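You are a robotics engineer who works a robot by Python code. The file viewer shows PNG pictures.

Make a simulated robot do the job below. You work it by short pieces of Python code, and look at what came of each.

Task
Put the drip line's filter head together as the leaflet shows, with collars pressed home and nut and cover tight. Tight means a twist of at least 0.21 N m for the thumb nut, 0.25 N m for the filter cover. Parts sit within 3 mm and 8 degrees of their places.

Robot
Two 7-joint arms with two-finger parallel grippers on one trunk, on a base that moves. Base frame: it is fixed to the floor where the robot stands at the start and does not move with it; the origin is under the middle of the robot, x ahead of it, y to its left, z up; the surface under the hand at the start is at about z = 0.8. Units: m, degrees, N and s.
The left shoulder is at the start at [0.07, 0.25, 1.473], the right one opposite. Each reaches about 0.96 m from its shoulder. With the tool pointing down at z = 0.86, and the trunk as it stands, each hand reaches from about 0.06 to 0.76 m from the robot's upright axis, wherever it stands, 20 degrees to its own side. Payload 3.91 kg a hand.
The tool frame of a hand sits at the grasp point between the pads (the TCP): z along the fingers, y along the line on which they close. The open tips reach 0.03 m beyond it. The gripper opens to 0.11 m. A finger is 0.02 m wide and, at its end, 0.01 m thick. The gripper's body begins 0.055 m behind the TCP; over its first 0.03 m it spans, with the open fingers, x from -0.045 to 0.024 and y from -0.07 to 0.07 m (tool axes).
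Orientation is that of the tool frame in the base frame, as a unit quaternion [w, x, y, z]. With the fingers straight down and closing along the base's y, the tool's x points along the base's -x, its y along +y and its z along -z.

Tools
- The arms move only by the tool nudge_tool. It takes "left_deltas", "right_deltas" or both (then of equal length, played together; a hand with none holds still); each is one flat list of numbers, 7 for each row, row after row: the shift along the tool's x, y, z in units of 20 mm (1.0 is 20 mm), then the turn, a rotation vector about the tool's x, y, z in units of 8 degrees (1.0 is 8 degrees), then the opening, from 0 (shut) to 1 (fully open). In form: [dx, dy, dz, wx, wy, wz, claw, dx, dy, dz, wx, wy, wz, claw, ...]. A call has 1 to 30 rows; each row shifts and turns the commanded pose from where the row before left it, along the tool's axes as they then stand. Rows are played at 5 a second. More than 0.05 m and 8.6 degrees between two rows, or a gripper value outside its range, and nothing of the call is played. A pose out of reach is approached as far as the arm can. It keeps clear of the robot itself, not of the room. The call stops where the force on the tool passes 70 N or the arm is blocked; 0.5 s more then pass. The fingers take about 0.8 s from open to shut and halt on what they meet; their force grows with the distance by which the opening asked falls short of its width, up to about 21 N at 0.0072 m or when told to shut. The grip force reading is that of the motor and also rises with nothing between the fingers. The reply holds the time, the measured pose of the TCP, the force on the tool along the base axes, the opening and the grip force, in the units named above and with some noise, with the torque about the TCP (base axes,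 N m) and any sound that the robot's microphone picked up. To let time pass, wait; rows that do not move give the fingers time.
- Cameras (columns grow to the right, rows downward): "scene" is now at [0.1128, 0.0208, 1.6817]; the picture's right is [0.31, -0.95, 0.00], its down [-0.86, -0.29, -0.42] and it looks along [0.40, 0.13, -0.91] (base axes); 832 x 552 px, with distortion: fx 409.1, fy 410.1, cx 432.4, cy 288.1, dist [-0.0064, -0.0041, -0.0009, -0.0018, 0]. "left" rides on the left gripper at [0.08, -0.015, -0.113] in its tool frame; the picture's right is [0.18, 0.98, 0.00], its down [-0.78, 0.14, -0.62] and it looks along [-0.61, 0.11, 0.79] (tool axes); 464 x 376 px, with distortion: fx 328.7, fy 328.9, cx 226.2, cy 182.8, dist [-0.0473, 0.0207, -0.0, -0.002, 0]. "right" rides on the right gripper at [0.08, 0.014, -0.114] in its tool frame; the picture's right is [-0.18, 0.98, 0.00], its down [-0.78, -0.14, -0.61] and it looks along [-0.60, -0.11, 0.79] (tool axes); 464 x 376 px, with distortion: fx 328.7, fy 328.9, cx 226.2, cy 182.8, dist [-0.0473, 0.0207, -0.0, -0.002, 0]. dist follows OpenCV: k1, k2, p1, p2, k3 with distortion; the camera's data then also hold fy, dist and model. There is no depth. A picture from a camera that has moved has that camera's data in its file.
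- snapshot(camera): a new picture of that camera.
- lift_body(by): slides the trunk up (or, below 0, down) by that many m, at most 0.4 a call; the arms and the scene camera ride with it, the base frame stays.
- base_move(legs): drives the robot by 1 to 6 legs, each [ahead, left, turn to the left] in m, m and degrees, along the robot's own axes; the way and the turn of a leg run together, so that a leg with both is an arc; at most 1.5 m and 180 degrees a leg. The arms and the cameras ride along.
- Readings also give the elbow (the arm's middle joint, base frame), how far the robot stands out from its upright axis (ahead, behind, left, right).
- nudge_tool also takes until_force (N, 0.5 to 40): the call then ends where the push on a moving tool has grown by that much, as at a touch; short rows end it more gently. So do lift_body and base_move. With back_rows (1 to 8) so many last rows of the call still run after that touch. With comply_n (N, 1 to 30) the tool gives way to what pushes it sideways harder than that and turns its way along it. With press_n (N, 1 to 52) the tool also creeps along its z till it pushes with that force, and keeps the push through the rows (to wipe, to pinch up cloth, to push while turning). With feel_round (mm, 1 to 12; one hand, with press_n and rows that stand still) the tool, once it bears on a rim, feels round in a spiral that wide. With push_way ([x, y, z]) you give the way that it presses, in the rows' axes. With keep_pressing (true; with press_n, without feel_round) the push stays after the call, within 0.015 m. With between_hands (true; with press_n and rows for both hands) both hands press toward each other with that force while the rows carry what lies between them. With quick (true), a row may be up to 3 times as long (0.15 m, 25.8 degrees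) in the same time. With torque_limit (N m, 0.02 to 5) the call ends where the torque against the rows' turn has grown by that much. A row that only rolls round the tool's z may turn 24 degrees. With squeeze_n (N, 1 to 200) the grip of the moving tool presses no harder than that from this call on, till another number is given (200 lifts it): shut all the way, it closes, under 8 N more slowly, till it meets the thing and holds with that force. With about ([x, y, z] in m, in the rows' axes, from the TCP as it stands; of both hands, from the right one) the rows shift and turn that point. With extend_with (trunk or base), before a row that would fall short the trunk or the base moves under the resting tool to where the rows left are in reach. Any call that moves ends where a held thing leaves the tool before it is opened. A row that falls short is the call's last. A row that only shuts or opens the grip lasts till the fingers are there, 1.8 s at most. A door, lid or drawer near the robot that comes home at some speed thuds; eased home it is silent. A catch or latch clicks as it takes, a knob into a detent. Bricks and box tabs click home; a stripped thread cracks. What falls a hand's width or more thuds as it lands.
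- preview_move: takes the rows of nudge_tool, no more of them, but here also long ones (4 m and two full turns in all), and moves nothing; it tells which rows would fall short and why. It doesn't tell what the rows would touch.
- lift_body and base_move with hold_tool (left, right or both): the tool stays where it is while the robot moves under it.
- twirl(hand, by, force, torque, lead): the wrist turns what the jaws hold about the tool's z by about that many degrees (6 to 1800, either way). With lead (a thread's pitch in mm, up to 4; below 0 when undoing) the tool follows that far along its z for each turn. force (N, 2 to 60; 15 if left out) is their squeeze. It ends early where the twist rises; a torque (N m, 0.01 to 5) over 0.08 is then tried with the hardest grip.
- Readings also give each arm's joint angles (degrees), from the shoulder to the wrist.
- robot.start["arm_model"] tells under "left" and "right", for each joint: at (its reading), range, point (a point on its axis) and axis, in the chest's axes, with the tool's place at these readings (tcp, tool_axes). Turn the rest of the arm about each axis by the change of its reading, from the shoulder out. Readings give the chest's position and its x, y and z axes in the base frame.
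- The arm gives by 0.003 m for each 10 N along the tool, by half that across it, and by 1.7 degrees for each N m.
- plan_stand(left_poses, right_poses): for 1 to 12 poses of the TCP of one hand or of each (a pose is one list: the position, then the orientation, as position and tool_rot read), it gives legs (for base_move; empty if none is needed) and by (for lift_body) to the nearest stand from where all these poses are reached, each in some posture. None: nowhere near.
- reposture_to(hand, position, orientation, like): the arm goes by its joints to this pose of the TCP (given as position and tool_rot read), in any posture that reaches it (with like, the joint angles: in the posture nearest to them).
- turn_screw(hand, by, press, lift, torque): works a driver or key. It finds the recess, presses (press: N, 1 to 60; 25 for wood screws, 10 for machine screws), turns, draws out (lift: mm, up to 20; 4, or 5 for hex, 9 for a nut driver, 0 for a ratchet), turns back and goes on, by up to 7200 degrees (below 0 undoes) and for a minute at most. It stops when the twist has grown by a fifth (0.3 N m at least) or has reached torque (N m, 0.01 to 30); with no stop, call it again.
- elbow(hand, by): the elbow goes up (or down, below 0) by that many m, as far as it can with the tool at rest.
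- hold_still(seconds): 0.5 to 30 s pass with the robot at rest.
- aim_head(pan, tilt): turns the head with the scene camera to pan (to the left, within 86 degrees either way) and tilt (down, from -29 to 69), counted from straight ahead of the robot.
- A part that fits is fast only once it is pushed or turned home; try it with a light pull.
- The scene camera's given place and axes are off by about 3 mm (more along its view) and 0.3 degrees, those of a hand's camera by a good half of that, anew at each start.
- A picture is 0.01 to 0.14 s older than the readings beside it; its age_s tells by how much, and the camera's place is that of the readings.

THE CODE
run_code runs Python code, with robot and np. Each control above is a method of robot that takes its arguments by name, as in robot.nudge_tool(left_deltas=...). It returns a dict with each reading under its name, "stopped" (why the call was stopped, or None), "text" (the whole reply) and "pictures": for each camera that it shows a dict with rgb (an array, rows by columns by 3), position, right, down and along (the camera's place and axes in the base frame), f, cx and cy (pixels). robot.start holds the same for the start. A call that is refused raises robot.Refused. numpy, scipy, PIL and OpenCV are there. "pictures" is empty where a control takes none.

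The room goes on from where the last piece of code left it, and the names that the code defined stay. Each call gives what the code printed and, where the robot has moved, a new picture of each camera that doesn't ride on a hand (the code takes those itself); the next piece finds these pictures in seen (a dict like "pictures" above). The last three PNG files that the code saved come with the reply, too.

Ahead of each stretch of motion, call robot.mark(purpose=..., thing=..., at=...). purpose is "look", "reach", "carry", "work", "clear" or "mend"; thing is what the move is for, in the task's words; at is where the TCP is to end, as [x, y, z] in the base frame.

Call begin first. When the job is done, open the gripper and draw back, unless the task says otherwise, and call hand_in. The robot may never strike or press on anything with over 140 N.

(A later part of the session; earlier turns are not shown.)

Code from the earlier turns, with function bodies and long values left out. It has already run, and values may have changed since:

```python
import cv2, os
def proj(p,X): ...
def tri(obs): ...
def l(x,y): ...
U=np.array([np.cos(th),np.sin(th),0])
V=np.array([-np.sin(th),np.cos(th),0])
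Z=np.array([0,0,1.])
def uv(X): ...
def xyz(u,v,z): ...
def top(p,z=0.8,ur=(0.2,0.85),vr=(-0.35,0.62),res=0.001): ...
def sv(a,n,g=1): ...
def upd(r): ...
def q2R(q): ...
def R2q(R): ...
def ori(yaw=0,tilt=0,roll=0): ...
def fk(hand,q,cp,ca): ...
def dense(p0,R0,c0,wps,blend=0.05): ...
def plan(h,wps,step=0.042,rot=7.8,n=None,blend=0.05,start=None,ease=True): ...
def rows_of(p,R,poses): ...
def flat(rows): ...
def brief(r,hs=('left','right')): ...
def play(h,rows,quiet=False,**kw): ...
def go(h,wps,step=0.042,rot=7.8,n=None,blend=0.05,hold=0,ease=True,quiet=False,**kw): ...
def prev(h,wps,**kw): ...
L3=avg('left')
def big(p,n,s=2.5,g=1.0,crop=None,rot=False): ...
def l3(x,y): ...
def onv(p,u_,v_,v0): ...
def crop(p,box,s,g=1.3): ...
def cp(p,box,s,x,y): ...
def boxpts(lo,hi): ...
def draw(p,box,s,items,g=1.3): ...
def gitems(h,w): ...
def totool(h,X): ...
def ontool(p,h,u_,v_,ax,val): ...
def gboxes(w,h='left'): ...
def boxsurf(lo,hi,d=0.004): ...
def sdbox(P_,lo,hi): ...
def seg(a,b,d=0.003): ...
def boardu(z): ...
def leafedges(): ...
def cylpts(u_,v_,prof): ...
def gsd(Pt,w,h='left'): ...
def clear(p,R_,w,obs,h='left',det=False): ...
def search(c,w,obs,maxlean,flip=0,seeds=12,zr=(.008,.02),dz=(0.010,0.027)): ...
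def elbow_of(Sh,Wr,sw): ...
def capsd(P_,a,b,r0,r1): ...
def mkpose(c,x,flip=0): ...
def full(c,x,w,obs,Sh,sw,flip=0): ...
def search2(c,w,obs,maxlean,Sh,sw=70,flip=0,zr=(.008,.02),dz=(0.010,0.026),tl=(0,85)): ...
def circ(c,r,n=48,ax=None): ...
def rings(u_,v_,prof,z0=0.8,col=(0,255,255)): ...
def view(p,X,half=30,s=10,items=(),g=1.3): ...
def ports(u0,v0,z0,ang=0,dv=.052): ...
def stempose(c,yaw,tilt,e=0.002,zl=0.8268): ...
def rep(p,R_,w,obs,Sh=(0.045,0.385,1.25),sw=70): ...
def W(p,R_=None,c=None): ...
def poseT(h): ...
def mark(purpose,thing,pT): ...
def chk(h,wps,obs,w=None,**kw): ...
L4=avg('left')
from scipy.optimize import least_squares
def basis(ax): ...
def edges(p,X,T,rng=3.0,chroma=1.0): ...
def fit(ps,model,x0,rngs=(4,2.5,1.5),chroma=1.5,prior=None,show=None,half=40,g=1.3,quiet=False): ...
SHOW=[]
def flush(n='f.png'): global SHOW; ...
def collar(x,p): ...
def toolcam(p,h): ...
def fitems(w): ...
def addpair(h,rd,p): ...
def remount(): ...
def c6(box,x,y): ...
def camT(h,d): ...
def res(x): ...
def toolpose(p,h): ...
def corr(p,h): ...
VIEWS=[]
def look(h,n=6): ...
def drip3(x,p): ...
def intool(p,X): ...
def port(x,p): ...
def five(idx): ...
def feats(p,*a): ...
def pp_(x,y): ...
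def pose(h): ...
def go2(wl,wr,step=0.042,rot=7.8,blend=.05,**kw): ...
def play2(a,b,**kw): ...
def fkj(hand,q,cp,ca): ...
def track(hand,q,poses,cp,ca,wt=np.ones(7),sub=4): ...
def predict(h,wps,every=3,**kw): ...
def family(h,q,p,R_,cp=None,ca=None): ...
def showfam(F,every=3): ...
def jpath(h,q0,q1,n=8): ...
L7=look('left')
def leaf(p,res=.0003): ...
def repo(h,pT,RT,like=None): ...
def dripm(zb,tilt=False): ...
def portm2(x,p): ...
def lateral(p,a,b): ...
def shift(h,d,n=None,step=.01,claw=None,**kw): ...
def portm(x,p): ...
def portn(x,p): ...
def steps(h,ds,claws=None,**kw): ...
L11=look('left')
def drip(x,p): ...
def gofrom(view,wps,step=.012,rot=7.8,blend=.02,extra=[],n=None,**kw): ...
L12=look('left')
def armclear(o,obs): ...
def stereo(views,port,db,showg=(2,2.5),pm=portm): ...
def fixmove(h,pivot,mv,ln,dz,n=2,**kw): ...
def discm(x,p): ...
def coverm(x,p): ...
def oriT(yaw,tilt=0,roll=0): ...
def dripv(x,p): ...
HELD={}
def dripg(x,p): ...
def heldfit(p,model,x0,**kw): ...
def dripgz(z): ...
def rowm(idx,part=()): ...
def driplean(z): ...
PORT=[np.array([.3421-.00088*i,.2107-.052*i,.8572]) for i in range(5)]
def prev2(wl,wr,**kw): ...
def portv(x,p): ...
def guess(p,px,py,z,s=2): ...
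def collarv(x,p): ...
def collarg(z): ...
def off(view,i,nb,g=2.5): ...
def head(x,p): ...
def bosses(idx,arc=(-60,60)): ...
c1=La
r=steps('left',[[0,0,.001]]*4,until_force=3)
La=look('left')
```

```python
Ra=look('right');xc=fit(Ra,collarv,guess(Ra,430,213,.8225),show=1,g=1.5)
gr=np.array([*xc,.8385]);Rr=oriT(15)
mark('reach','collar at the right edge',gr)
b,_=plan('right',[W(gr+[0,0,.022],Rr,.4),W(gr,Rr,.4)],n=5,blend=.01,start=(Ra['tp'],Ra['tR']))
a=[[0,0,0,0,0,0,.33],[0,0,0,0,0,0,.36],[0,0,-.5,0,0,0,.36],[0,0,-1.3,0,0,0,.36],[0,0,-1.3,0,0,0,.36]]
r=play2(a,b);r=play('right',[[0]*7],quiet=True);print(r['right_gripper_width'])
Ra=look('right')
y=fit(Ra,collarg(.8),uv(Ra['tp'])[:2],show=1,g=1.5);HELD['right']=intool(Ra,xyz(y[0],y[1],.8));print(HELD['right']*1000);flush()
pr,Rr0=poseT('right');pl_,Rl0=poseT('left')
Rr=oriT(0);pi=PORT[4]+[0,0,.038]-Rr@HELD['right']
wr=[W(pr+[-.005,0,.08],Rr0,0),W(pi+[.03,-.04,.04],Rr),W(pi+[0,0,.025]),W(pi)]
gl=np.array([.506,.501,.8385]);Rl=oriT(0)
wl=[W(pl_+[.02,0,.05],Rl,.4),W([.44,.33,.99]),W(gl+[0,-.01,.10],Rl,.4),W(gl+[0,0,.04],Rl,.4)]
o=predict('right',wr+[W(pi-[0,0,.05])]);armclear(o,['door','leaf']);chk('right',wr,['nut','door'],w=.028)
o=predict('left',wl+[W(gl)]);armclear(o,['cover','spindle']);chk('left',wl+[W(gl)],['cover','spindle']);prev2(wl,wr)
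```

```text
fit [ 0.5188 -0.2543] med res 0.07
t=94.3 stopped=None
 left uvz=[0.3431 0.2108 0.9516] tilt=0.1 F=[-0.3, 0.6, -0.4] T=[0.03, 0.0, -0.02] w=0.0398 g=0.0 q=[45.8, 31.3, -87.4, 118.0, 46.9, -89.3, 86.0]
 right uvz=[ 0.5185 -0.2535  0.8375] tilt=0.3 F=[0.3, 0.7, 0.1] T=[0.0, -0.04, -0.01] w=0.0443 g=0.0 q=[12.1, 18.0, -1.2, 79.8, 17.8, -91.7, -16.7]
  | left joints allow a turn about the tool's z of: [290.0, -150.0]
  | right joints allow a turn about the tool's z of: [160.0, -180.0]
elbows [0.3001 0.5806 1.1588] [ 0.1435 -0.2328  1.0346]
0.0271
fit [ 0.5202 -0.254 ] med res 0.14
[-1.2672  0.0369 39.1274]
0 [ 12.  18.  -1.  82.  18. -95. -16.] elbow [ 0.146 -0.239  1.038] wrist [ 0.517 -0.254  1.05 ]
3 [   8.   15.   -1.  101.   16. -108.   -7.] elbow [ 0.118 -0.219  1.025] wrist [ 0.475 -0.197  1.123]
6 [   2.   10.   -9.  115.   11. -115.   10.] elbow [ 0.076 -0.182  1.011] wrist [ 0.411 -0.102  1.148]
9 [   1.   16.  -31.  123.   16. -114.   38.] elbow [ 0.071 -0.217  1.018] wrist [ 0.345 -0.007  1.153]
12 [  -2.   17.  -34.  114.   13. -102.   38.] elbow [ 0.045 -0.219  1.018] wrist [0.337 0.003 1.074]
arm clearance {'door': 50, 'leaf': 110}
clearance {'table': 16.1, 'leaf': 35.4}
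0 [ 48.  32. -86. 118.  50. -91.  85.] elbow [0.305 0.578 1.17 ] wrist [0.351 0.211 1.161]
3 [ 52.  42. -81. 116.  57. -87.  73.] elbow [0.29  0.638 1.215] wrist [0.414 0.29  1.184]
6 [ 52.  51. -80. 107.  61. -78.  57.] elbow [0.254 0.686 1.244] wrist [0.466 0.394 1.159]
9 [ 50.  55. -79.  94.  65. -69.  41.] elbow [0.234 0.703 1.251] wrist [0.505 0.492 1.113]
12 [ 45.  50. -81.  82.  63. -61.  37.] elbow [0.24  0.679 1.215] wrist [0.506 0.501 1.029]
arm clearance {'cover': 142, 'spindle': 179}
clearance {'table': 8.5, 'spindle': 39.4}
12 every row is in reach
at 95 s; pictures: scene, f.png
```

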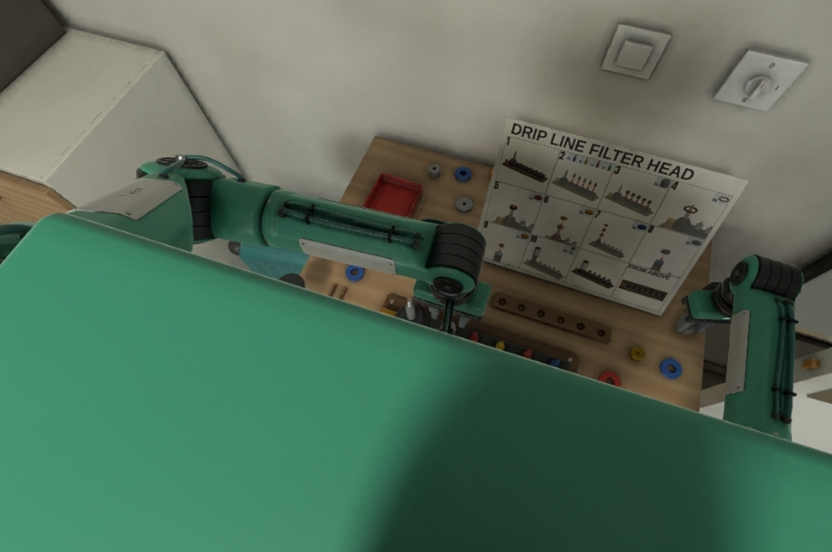

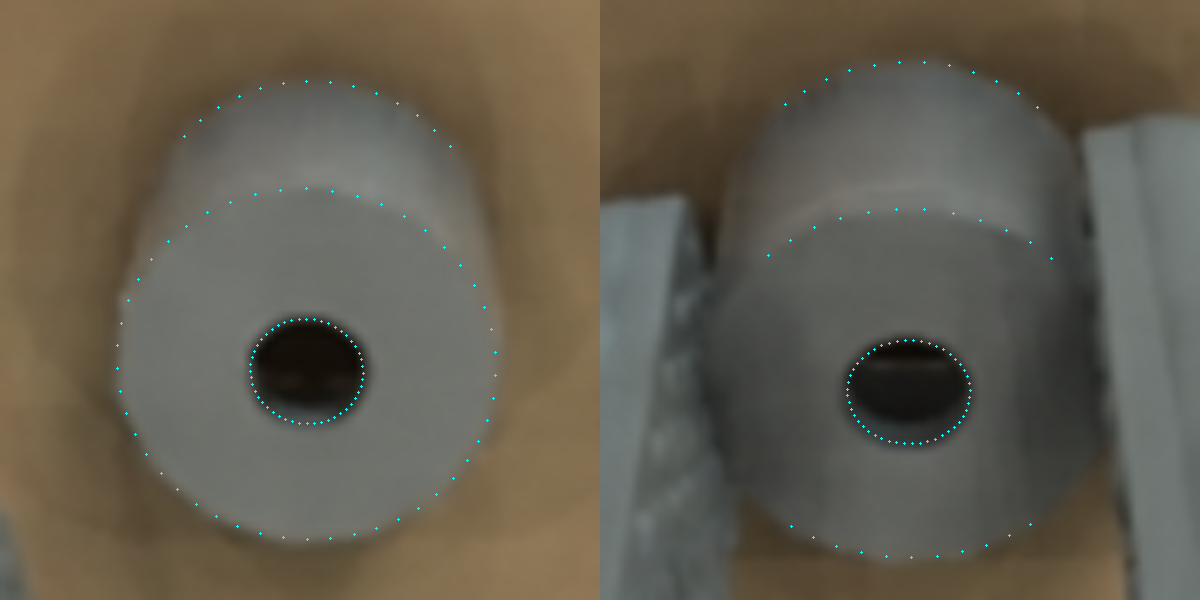

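```python
mark('carry','second collar onto the blue dripper',pi-[0,0,.048])
r=go2(wl,wr)
Ra=look('right');La=look('left');mv,db=off(Ra,4,[3,2]);SHOW.clear()
xa=fit(La,collarv,gl[:2],rngs=(8,4,2,1.5));print(uv(La['tp']))
r=upd(robot.hold_still(seconds=.5))
Ra=look('right');La=look('left');mv,db=off(Ra,4,[3,2])
xa=fit(La,collarv,xa,rngs=(8,4,2,1.5),show=1);print(uv(La['tp']));flush()
```

```text
t=98.5 stopped=None
 left uvz=[0.5049 0.4997 0.8792] tilt=0.0 F=[0.4, -0.5, -1.0] T=[0.0, 0.03, 0.03] w=0.0436 g=0.1 q=[47.3, 53.2, -80.5, 89.3, 63.7, -65.1, 39.7]
 right uvz=[0.3411 0.0026 0.9348] tilt=0.0 F=[-0.3, -0.4, 0.0] T=[-0.04, 0.02, -0.01] w=0.0268 g=21.1 q=[-1.8, 14.8, -30.5, 120.1, 12.6, -110.3, 36.2]
  | left joints allow a turn about the tool's z of: [220.0, -140.0]
  | right joints allow a turn about the tool's z of: [80.0, -280.0]
elbows [0.2335 0.6976 1.2335] [ 0.0531 -0.203   1.0137]
fit [0.3415 0.2112] med res 0.02
fit [0.3414 0.2109] med res 0.07
fit [0.3421 0.0026] med res 0.05
bottom [0.342  0.003  0.8951] move [-4.1843  0.4121]
fit [0.5052 0.502 ] med res 0.05
[0.5054 0.4998 0.879 ]
fit [0.3416 0.2113] med res 0.05
fit [0.3415 0.2109] med res 0.02
fit [0.3421 0.0028] med res 0.12
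bottom [0.342  0.0031 0.8951] move [-4.032   0.2575]
fit [0.5052 0.502 ] med res 0.05
[0.5055 0.4998 0.8791]
at 99 s; pictures: scene, f.png
```

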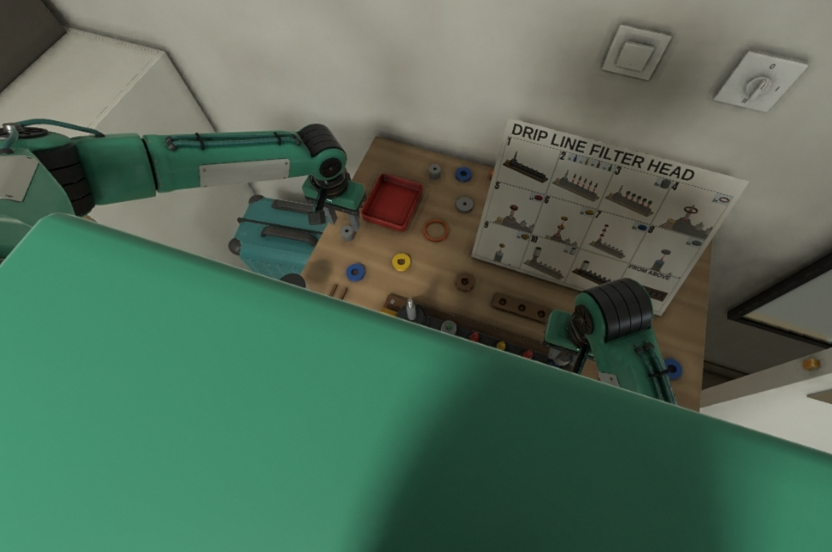

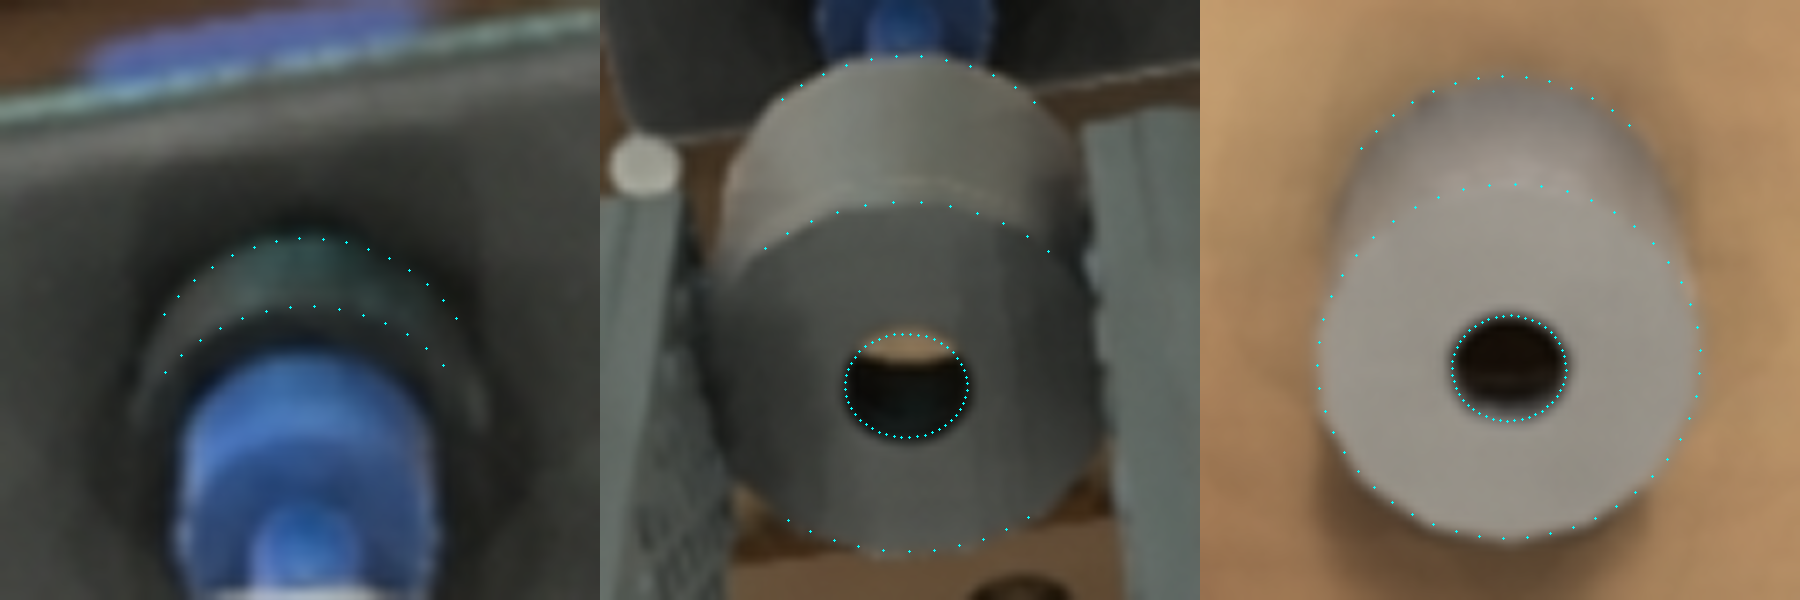

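```python
def seat_collar(h,i,nb,mv,db):
    r=steps(h,[[mv[0],mv[1],-.005],[0,0,(.8725-db[2]+.005)*.65],[0,0,(.8725-db[2]+.005)*.35]])
    v_=look(h);mv,db=off(v_,i,nb)
    if np.hypot(*mv)>.0022: flush();return
    n=int((db[2]-.0015-.842)/.003)+1
    r=steps(h,[[mv[0],mv[1],-.0015]]+[[0,0,-.003]]*n,until_force=13)
    v_=look(h);print('collar bottom',uv(v_['tp']+v_['tR']@HELD[h]));flush();big(v_,'a.png',6,1.8,(130,50,330,200))
seat_collar('right',4,[3],mv,db)
```

```text
t=99.9 stopped=None
 right uvz=[0.3351 0.0037 0.9117] tilt=0.1 F=[-0.1, -1.0, -0.2] T=[0.02, 0.0, 0.0] w=0.0268 g=20.3 q=[-3.4, 15.3, -31.1, 118.0, 11.7, -106.6, 36.0]
  | right joints allow a turn about the tool's z of: [80.0, -290.0]
fit [0.342  0.2114] med res 0.00
fit [0.3415 0.2121] med res 0.14
fit [0.3363 0.0038] med res 0.10
bottom [0.3362 0.004  0.873 ] move [ 1.9048 -0.1088]
t=102.8 stopped=stopped in row 11 (right hand): the force on the tool changed by as much as was asked; the commanded pose now lies on the row's line, as far along as the tool got
 right uvz=[0.3371 0.003  0.8879] tilt=0.1 F=[1.0, 0.6, 2.5] T=[0.05, -0.01, 0.03] w=0.0265 g=21.2 q=[-4.1, 15.4, -31.3, 114.6, 11.3, -102.4, 35.4]
  | right joints allow a turn about the tool's z of: [80.0, -290.0]
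  | heard: snap
  | stopped in row 11 (right hand): the force on the tool changed by as much as was asked; the commanded pose now lies on the row's line, as far along as the tool got
collar bottom [0.3388 0.004  0.8482]
at 103 s; pictures: scene, f.png, a.png
```

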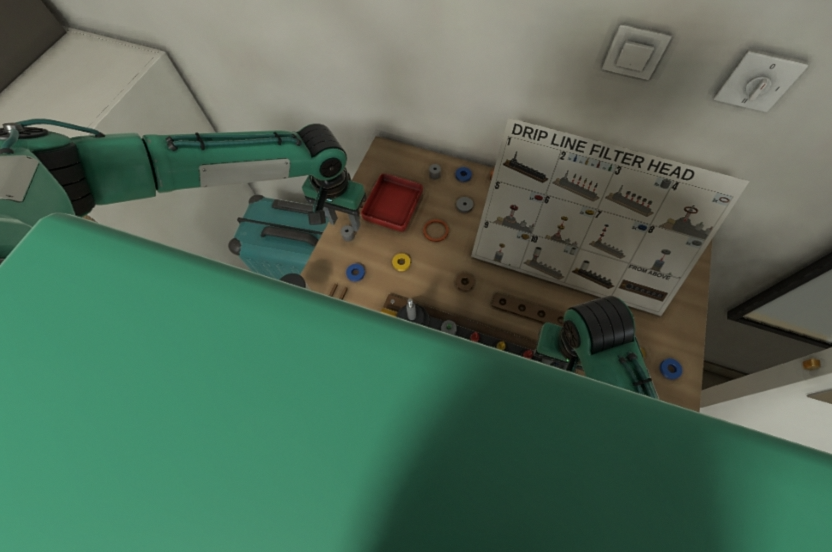

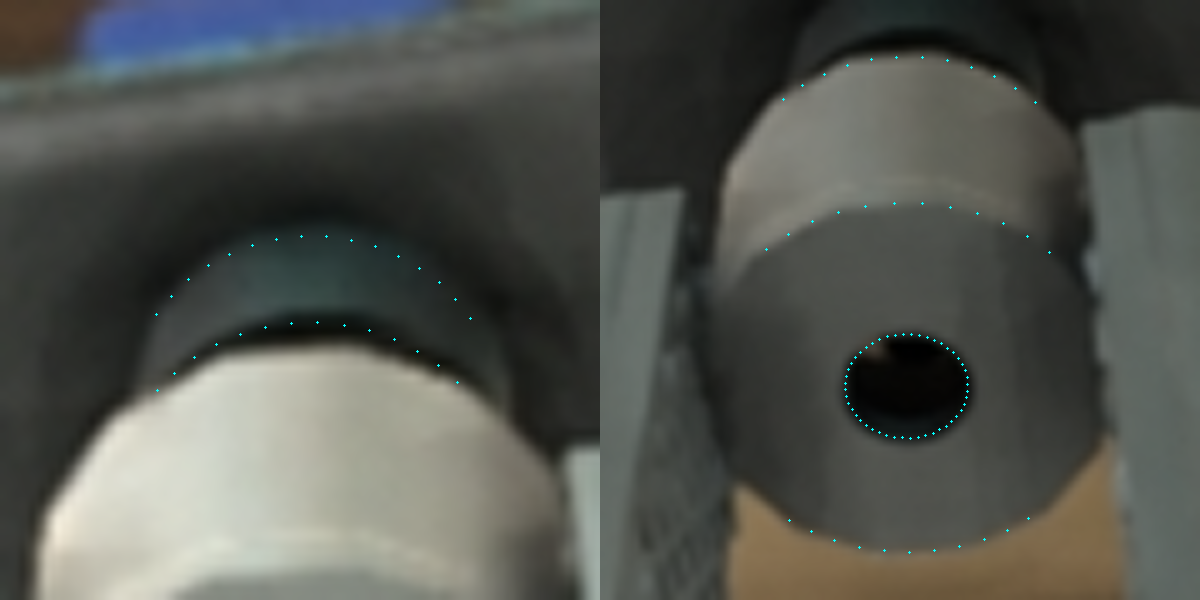

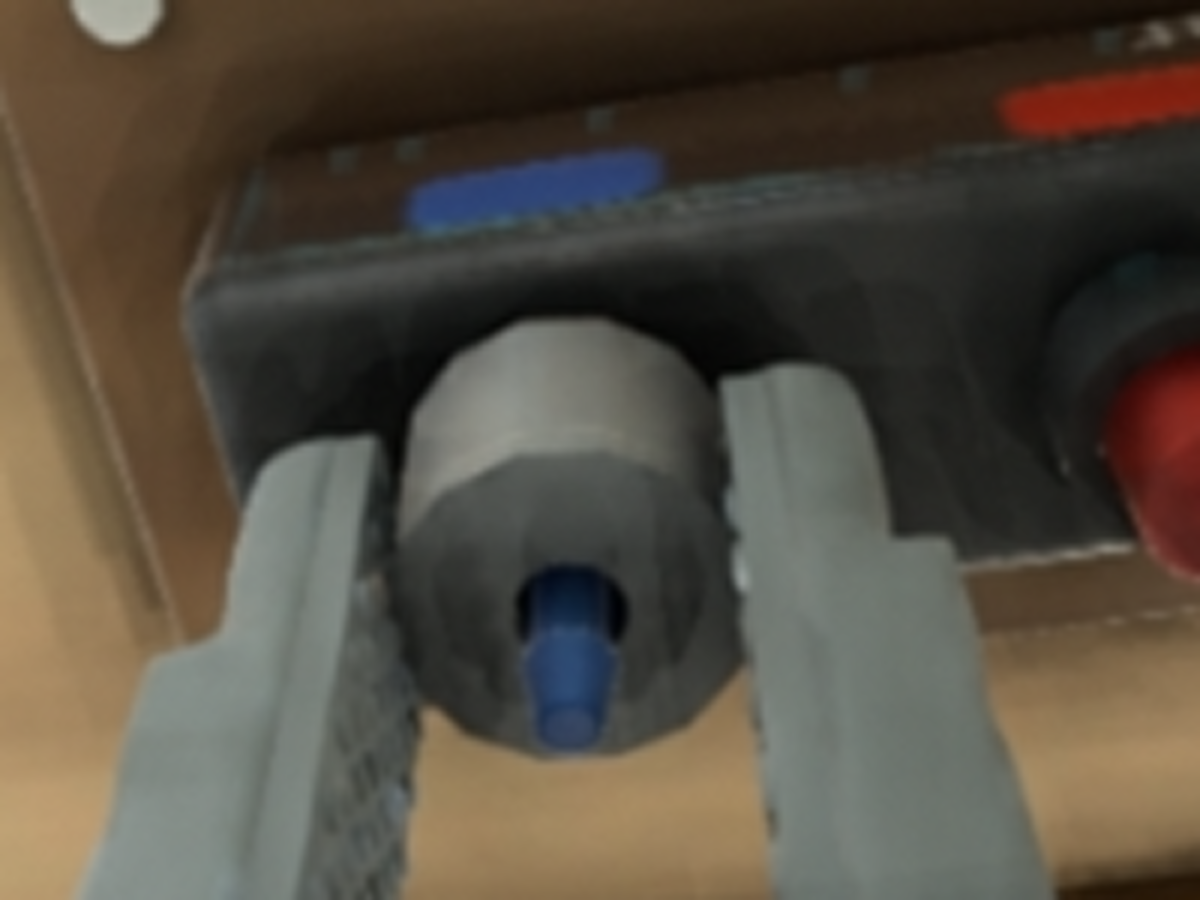

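```python
La=look('left');xa=fit(La,collarv,xa)
gl=np.array([*xa,.8385]);Rl=oriT(0)
mark('reach','third collar',gl)
a,_=plan('left',[W(gl+[0,0,.022],Rl,.4),W(gl,Rl,.4)],n=5,blend=.01,start=(La['tp'],La['tR']))
b=[[0,0,0,0,0,0,.33],[0,0,0,0,0,0,.36],[0,0,-.5,0,0,0,.36],[0,0,-1.2,0,0,0,.36],[0,0,-1.0,0,0,0,.36]]
r=play2(a,b);r=play('left',[[0]*7],quiet=True);print(r['left_gripper_width'])
La=look('left')
y=fit(La,collarg(.8),uv(La['tp'])[:2],show=1,g=1.5);HELD['left']=intool(La,xyz(y[0],y[1],.8));print(HELD['left']*1000);flush()
pr,Rr0=poseT('right');pl_,Rl0=poseT('left')
pi=PORT[1]+[0,0,.038]-Rl@HELD['left']
wl=[W(pl_+[0,-.005,.09],Rl,0),W([.43,.27,.985]),W(pi+[.01,0,.045],Rl),W(pi)]
Rv=oriT(75,27);pv=np.array([.365,-.13,.95])
wr=[W(pv,Rv,.5)]
o=predict('right',wr);armclear(o,['door','leaf'])
o=predict('left',wl);armclear(o,['cover','spindle']);chk('left',wl,['cover','spindle'],w=.028);prev2(wl,wr)
```

```text
fit [0.5052 0.502 ] med res 0.03
t=104.4 stopped=None
 left uvz=[0.5043 0.5025 0.8412] tilt=0.0 F=[0.1, 0.3, -0.3] T=[0.0, -0.02, -0.01] w=0.0436 g=0.1 q=[44.8, 50.4, -80.8, 83.6, 62.7, -61.6, 37.8]
 right uvz=[0.3362 0.0025 0.9415] tilt=0.1 F=[0.1, 0.0, 0.0] T=[0.03, 0.02, 0.01] w=0.0397 g=0.1 q=[-2.2, 14.8, -30.4, 121.5, 12.5, -111.2, 36.2]
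  | left joints allow a turn about the tool's z of: [210.0, -140.0]
  | right joints allow a turn about the tool's z of: [80.0, -290.0]
elbows [0.2361 0.6839 1.2163] [ 0.0469 -0.2051  1.0171]
0.0282
fit [0.5051 0.5024] med res 0.13
[-0.3833 -0.0893 41.7696]
0 [  -2.   17.  -30.  122.   14. -109.   33.] elbow [ 0.049 -0.216  1.018] wrist [ 0.334 -0.008  1.132]
3 [ -3.  27. -28. 124.  25. -97.  15.] elbow [ 0.041 -0.286  1.044] wrist [ 0.325 -0.066  1.132]
6 [ -5.  38. -25. 124.  38. -83.  -6.] elbow [ 0.033 -0.351  1.084] wrist [ 0.326 -0.128  1.128]
9 [ -6.  48. -22. 121.  54. -71. -32.] elbow [ 0.032 -0.402  1.129] wrist [ 0.336 -0.19   1.122]
11 [ -7.  51. -21. 119.  61. -68. -43.] elbow [ 0.034 -0.416  1.145] wrist [ 0.343 -0.213  1.119]
arm clearance {'door': 95, 'leaf': 286}
0 [ 46.  52. -80.  86.  64. -64.  38.] elbow [0.235 0.69  1.224] wrist [0.504 0.501 1.053]
3 [ 51.  53. -79. 101.  63. -74.  49.] elbow [0.242 0.697 1.245] wrist [0.486 0.441 1.135]
6 [ 51.  44. -80. 109.  58. -82.  65.] elbow [0.279 0.655 1.22 ] wrist [0.45  0.332 1.16 ]
9 [ 51.  33. -83. 114.  54. -90.  79.] elbow [0.313 0.588 1.186] wrist [0.4   0.227 1.174]
12 [ 46.  23. -87. 113.  47. -91.  88.] elbow [0.316 0.528 1.146] wrist [0.344 0.159 1.142]
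13 [ 45.  23. -88. 111.  46. -90.  88.] elbow [0.311 0.528 1.141] wrist [0.341 0.159 1.127]
arm clearance {'cover': 159, 'spindle': 145}
clearance {'table': 19.6}
14 every row is in reach
at 106 s; pictures: scene, f.png
```

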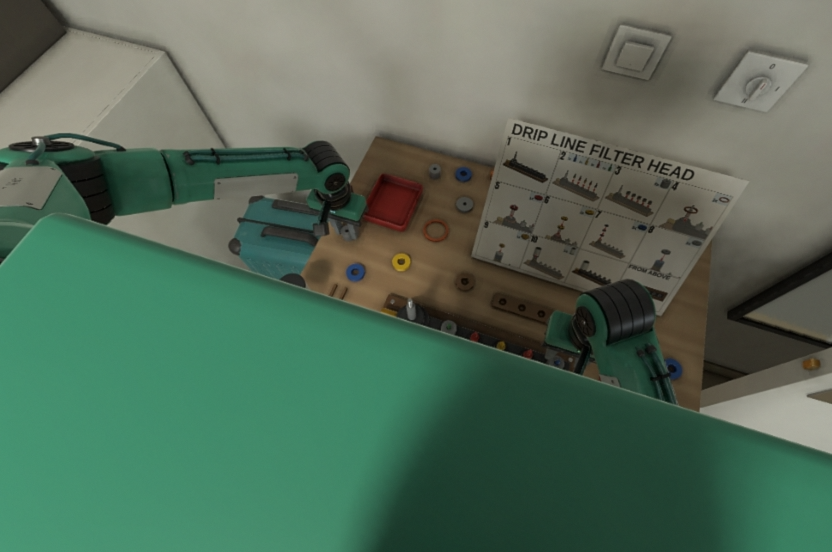

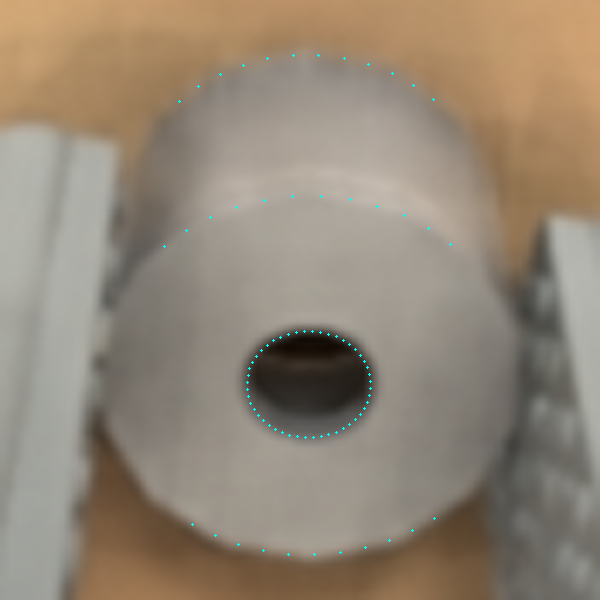

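```python
def collar3(x,p): return xyz(x[0],x[1],x[2]),Z,[('c',.0141,0,(-50,50)),('c',.0141,.0225,[(-55,55),(130,230)]),('c',.0042,.0225,'all')]
for p in [v_ for v_ in VIEWS if .026<v_['w']<.029 and v_['tp'][2]<.85]:
    y=fit(p,collar3,[*uv(p['tp'])[:2],.8],quiet=True);print(p['h'],uv(p['tp']),y,intool(p,xyz(*y))*1000)
mark('carry','third collar onto the red dripper',pi-[0,0,.048])
r=go2(wl,wr)
La=look('left');Ra=look('right');mv,db=off(La,1,[2,3]);flush();big(Ra,'r.png',6,1.8,(260,80,400,215))
```

```text
left [0.3366 0.4186 0.8394] [0.3352 0.4183 0.8023] [ 1.3723 -0.3026 37.145 ]
right [ 0.5188 -0.2543  0.8391] [ 0.5193 -0.2541  0.8018] [-0.3829  0.1619 37.3405]
left [0.5047 0.5025 0.8418] [0.5035 0.5021 0.8026] [ 1.2223 -0.3325 39.1261]
t=109.5 stopped=None
 left uvz=[0.3421 0.1605 0.9326] tilt=0.1 F=[0.1, -0.1, 0.2] T=[0.05, -0.01, 0.01] w=0.0282 g=21.2 q=[44.8, 23.6, -88.4, 111.6, 45.2, -89.5, 87.5]
 right uvz=[ 0.3643 -0.1291  0.9492] tilt=27.1 F=[0.9, -0.6, -0.1] T=[0.02, 0.0, 0.0] w=0.0546 g=0.0 q=[-6.9, 51.4, -22.1, 119.8, 60.1, -66.7, -42.5]
  | left joints allow a turn about the tool's z of: [290.0, -140.0]
  | right joints allow a turn about the tool's z of: [260.0, -140.0]
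elbows [0.3067 0.5306 1.1397] [ 0.0332 -0.4203  1.1487]
fit [0.3418 0.2117] med res 0.11
fit [0.3419 0.2117] med res 0.00
fit [0.3428 0.1609] med res 0.11
bottom [0.3429 0.1608 0.8913] move [-1.8148 -1.1958]
at 109 s; pictures: scene, f.png, r.png
```

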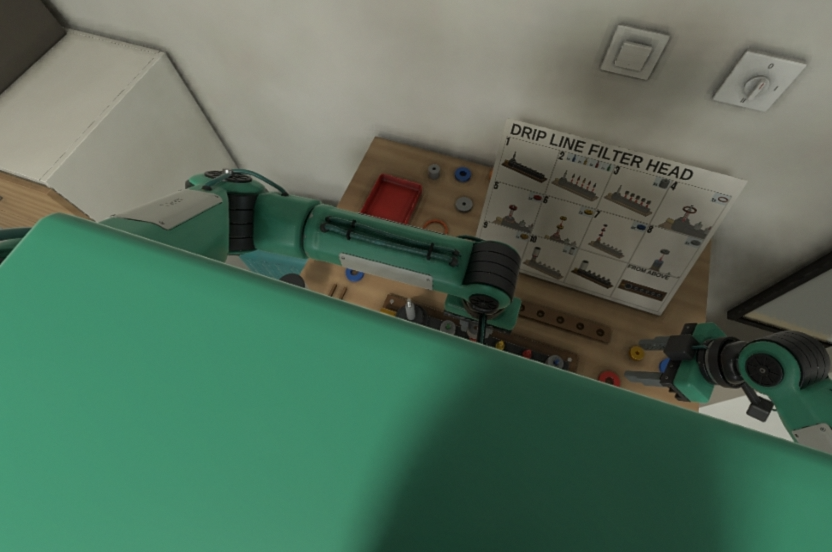

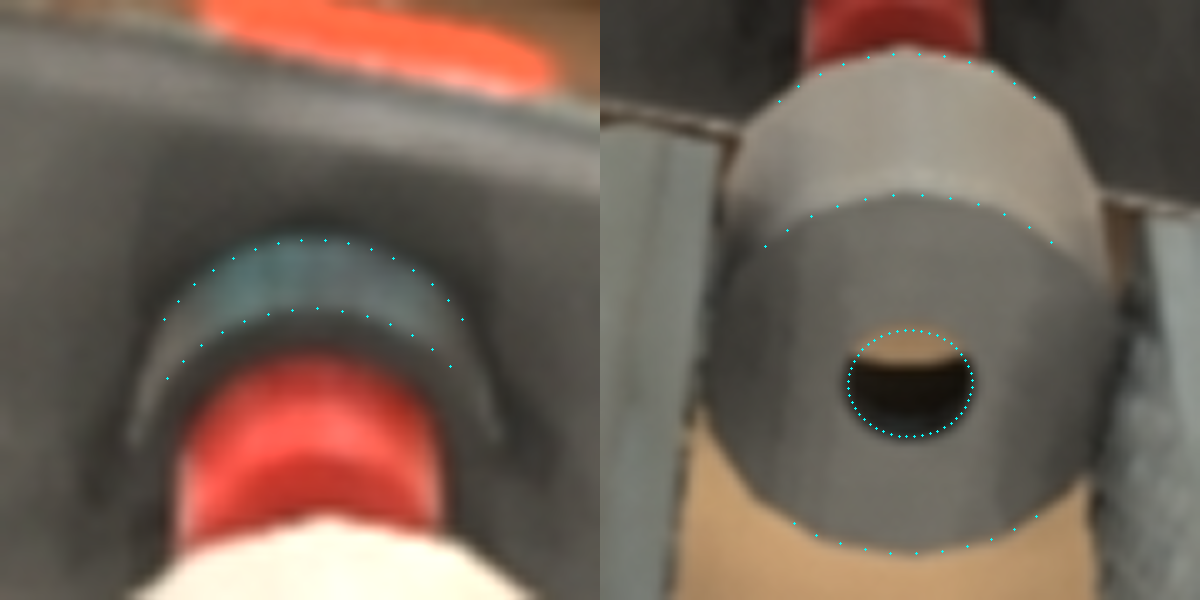

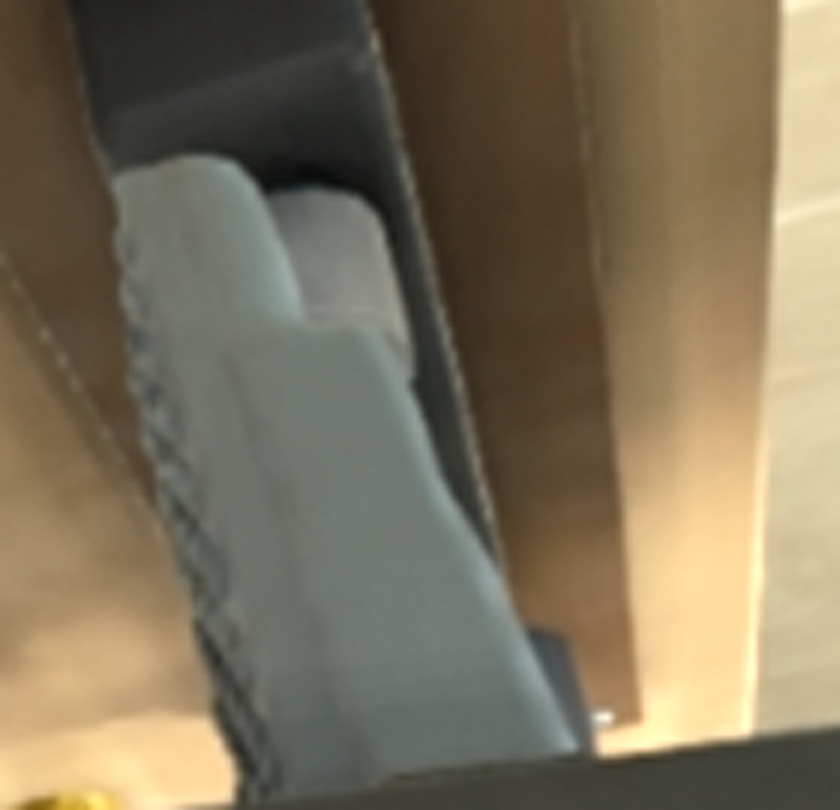

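```python
seat_collar('left',1,[2],mv,db)
```

```text
t=110.4 stopped=None
 left uvz=[0.3407 0.1589 0.9153] tilt=0.1 F=[0.4, 0.6, -0.1] T=[0.01, -0.01, -0.02] w=0.0282 g=20.9 q=[43.5, 23.1, -89.2, 109.5, 43.7, -87.8, 86.9]
  | left joints allow a turn about the tool's z of: [290.0, -140.0]
fit [0.342  0.2126] med res 0.04
fit [0.3422 0.2119] med res 0.00
fit [0.3407 0.1596] med res 0.15
bottom [0.3409 0.1596 0.8741] move [0.5134 0.6637]
t=113.4 stopped=stopped in row 12 (left hand): the force on the tool changed by as much as was asked; the commanded pose now lies on the row's line, as far along as the tool got
 left uvz=[0.34   0.1591 0.8911] tilt=0.3 F=[3.2, -3.0, -0.4] T=[-0.06, -0.05, -0.08] w=0.0282 g=20.8 q=[42.5, 23.1, -90.7, 106.8, 42.1, -84.6, 86.1]
  | left joints allow a turn about the tool's z of: [290.0, -140.0]
  | heard: snap
  | stopped in row 12 (left hand): the force on the tool changed by as much as was asked; the commanded pose now lies on the row's line, as far along as the tool got
collar bottom [0.3407 0.1592 0.8494]
at 113 s; pictures: scene, f.png, a.png
```

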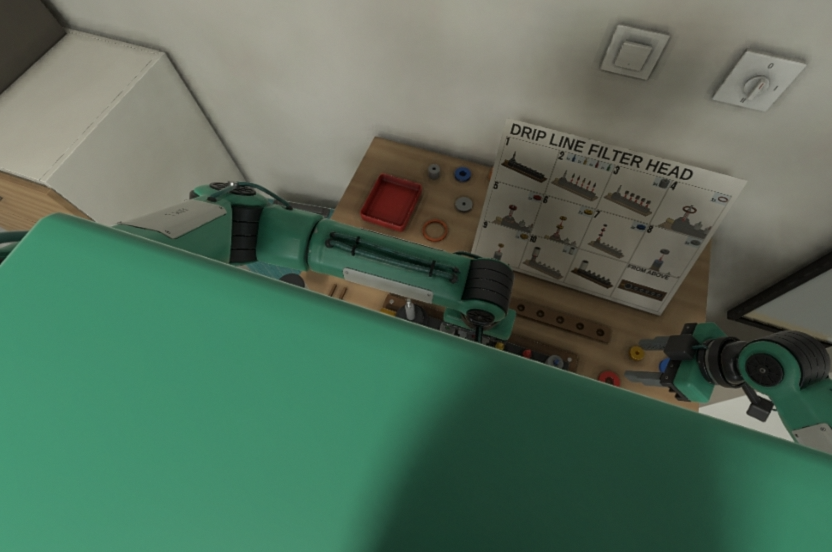

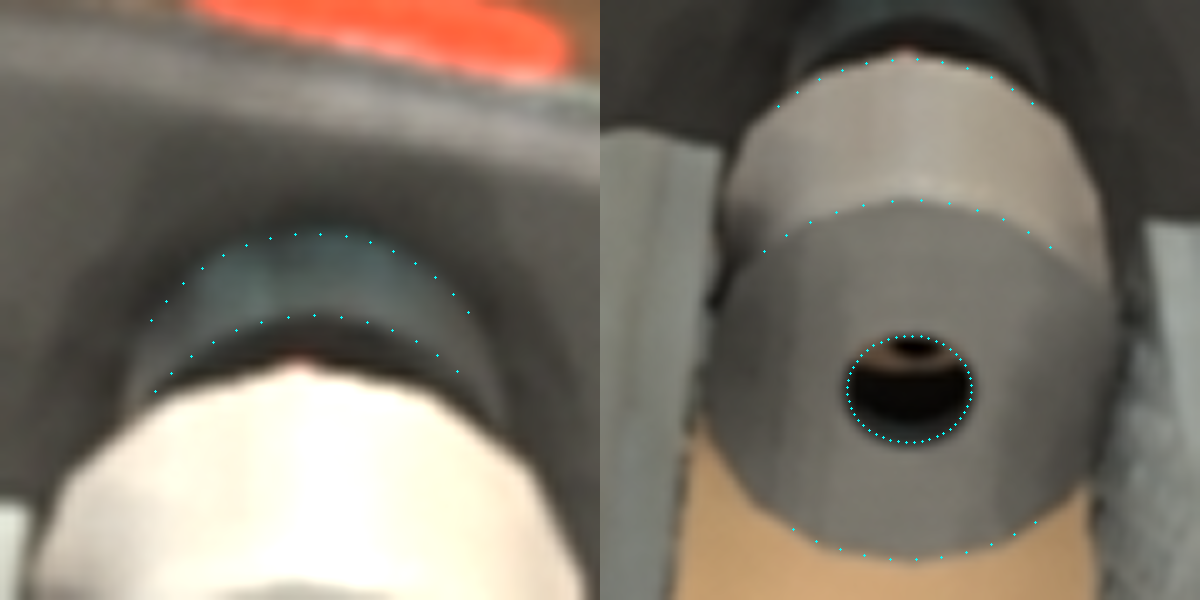

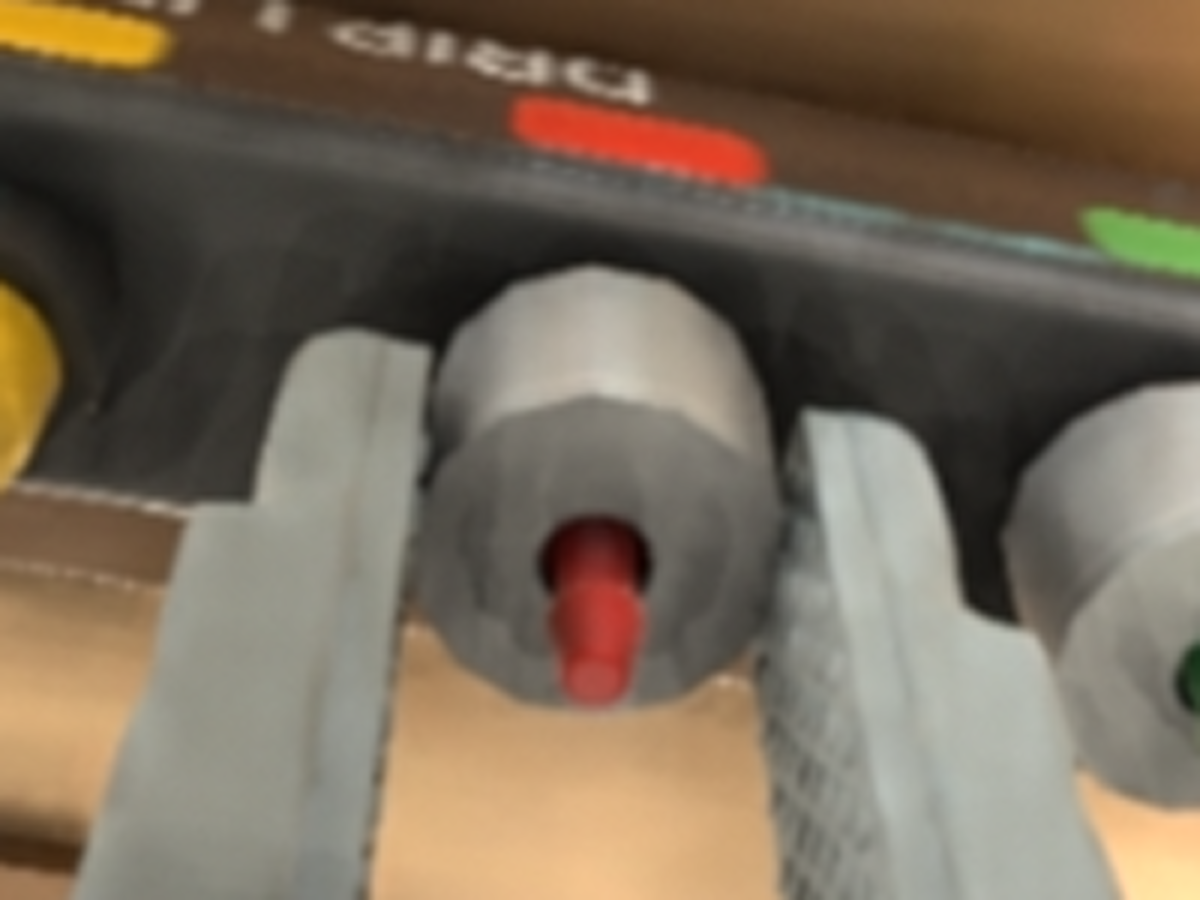

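```python
L3c=corr(L3,'left');L4c=corr(L4,'left')
def t3(x,y): return ((x+.5)/3-.5,(y+.5)/3-.5)
X,e=tri([(L3c,*t3(611,289)),(L4c,*t3(326,46)),(L12,*t3(385,97))]);print('gusset foot',uv(X),e)
def linefit(views,x0):
    def f(x,p):
        z=np.linspace(.808,.96,60);return np.array([xyz(x[0]+x[1]*(zz-.8),x[2],zz) for zz in z]),np.tile(Z+U*x[1],(60,1))
    x=np.array(x0)
    for rg in(6,3,1.5):
        E=[]
        for p,ymax in views:
            X,T=f(x,p);e=list(edges(p,X,T,rg));e[2]=e[2]*(proj(p,X)[:,1]<ymax);E.append(e)
        sol=least_squares(lambda y:np.concatenate([((proj(p,f(y,p)[0])-e[0])*e[1]).sum(1)*e[2] for (p,_),e in zip(views,E)]),x,loss='cauchy',f_scale=1,x_scale=1e-3);x=sol.x
    return x,f
x,f=linefit([(L3c,200),(L4c,185),(L11,185),(L12,185),(L7,105)],[.719,-.284,.135]);print('gusset edge',x)
ims=[]
for p in(L3c,L4c,L11,L12):
    X,_=f(x,p);it=[(X,[(i,i+1) for i in range(0,58,2)],(0,255,255))]
    for uu,col in((.8024,(255,0,0)),): it.append((np.array([xyz(uu+.0169*(vv-.12),vv,.8) for vv in np.linspace(-.29,.25,40)]),[(i,i+1) for i in range(0,38,2)],col))
    ims.append(draw(p,(0,0,400,210),2,it,1.3))
sv(np.vstack([np.hstack(ims[:2]),np.hstack(ims[2:])]),'a.png')
# wall: photometric match of the stains between views
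def wallimg(p,u0):
    vv,zz=np.meshgrid(np.arange(.22,-.15,-.001),np.arange(.93,.80,-.001))
    X=(u0+.0169*(vv-.12))[...,None]*U+vv[...,None]*V+zz[...,None]*Z
    m=proj(p,X.reshape(-1,3)).reshape(vv.shape+(2,)).astype(np.float32)
    return cv2.remap(np.asarray(p['rgb'],np.float32),m[...,0],m[...,1],cv2.INTER_LINEAR)
ims=[wallimg(p,.811) for p in(L3c,L4c,L11,L12,L7)]
sv(cv2.resize(np.vstack([np.clip((a.mean(2)/np.maximum(cv2.GaussianBlur(a.mean(2),(0,0),14),1)-1)*1200+128,0,255) for a in ims]),None,fx=2,fy=2),'b.png')
```

```text
gusset foot [0.7177 0.1369 0.8062] [array([ 0.7, -0.7]), array([-2.1, -0.5]), array([0.5, 2.3])]
gusset edge [ 0.7195 -0.2916  0.1343]
at 113 s; pictures: a.png, b.png
```

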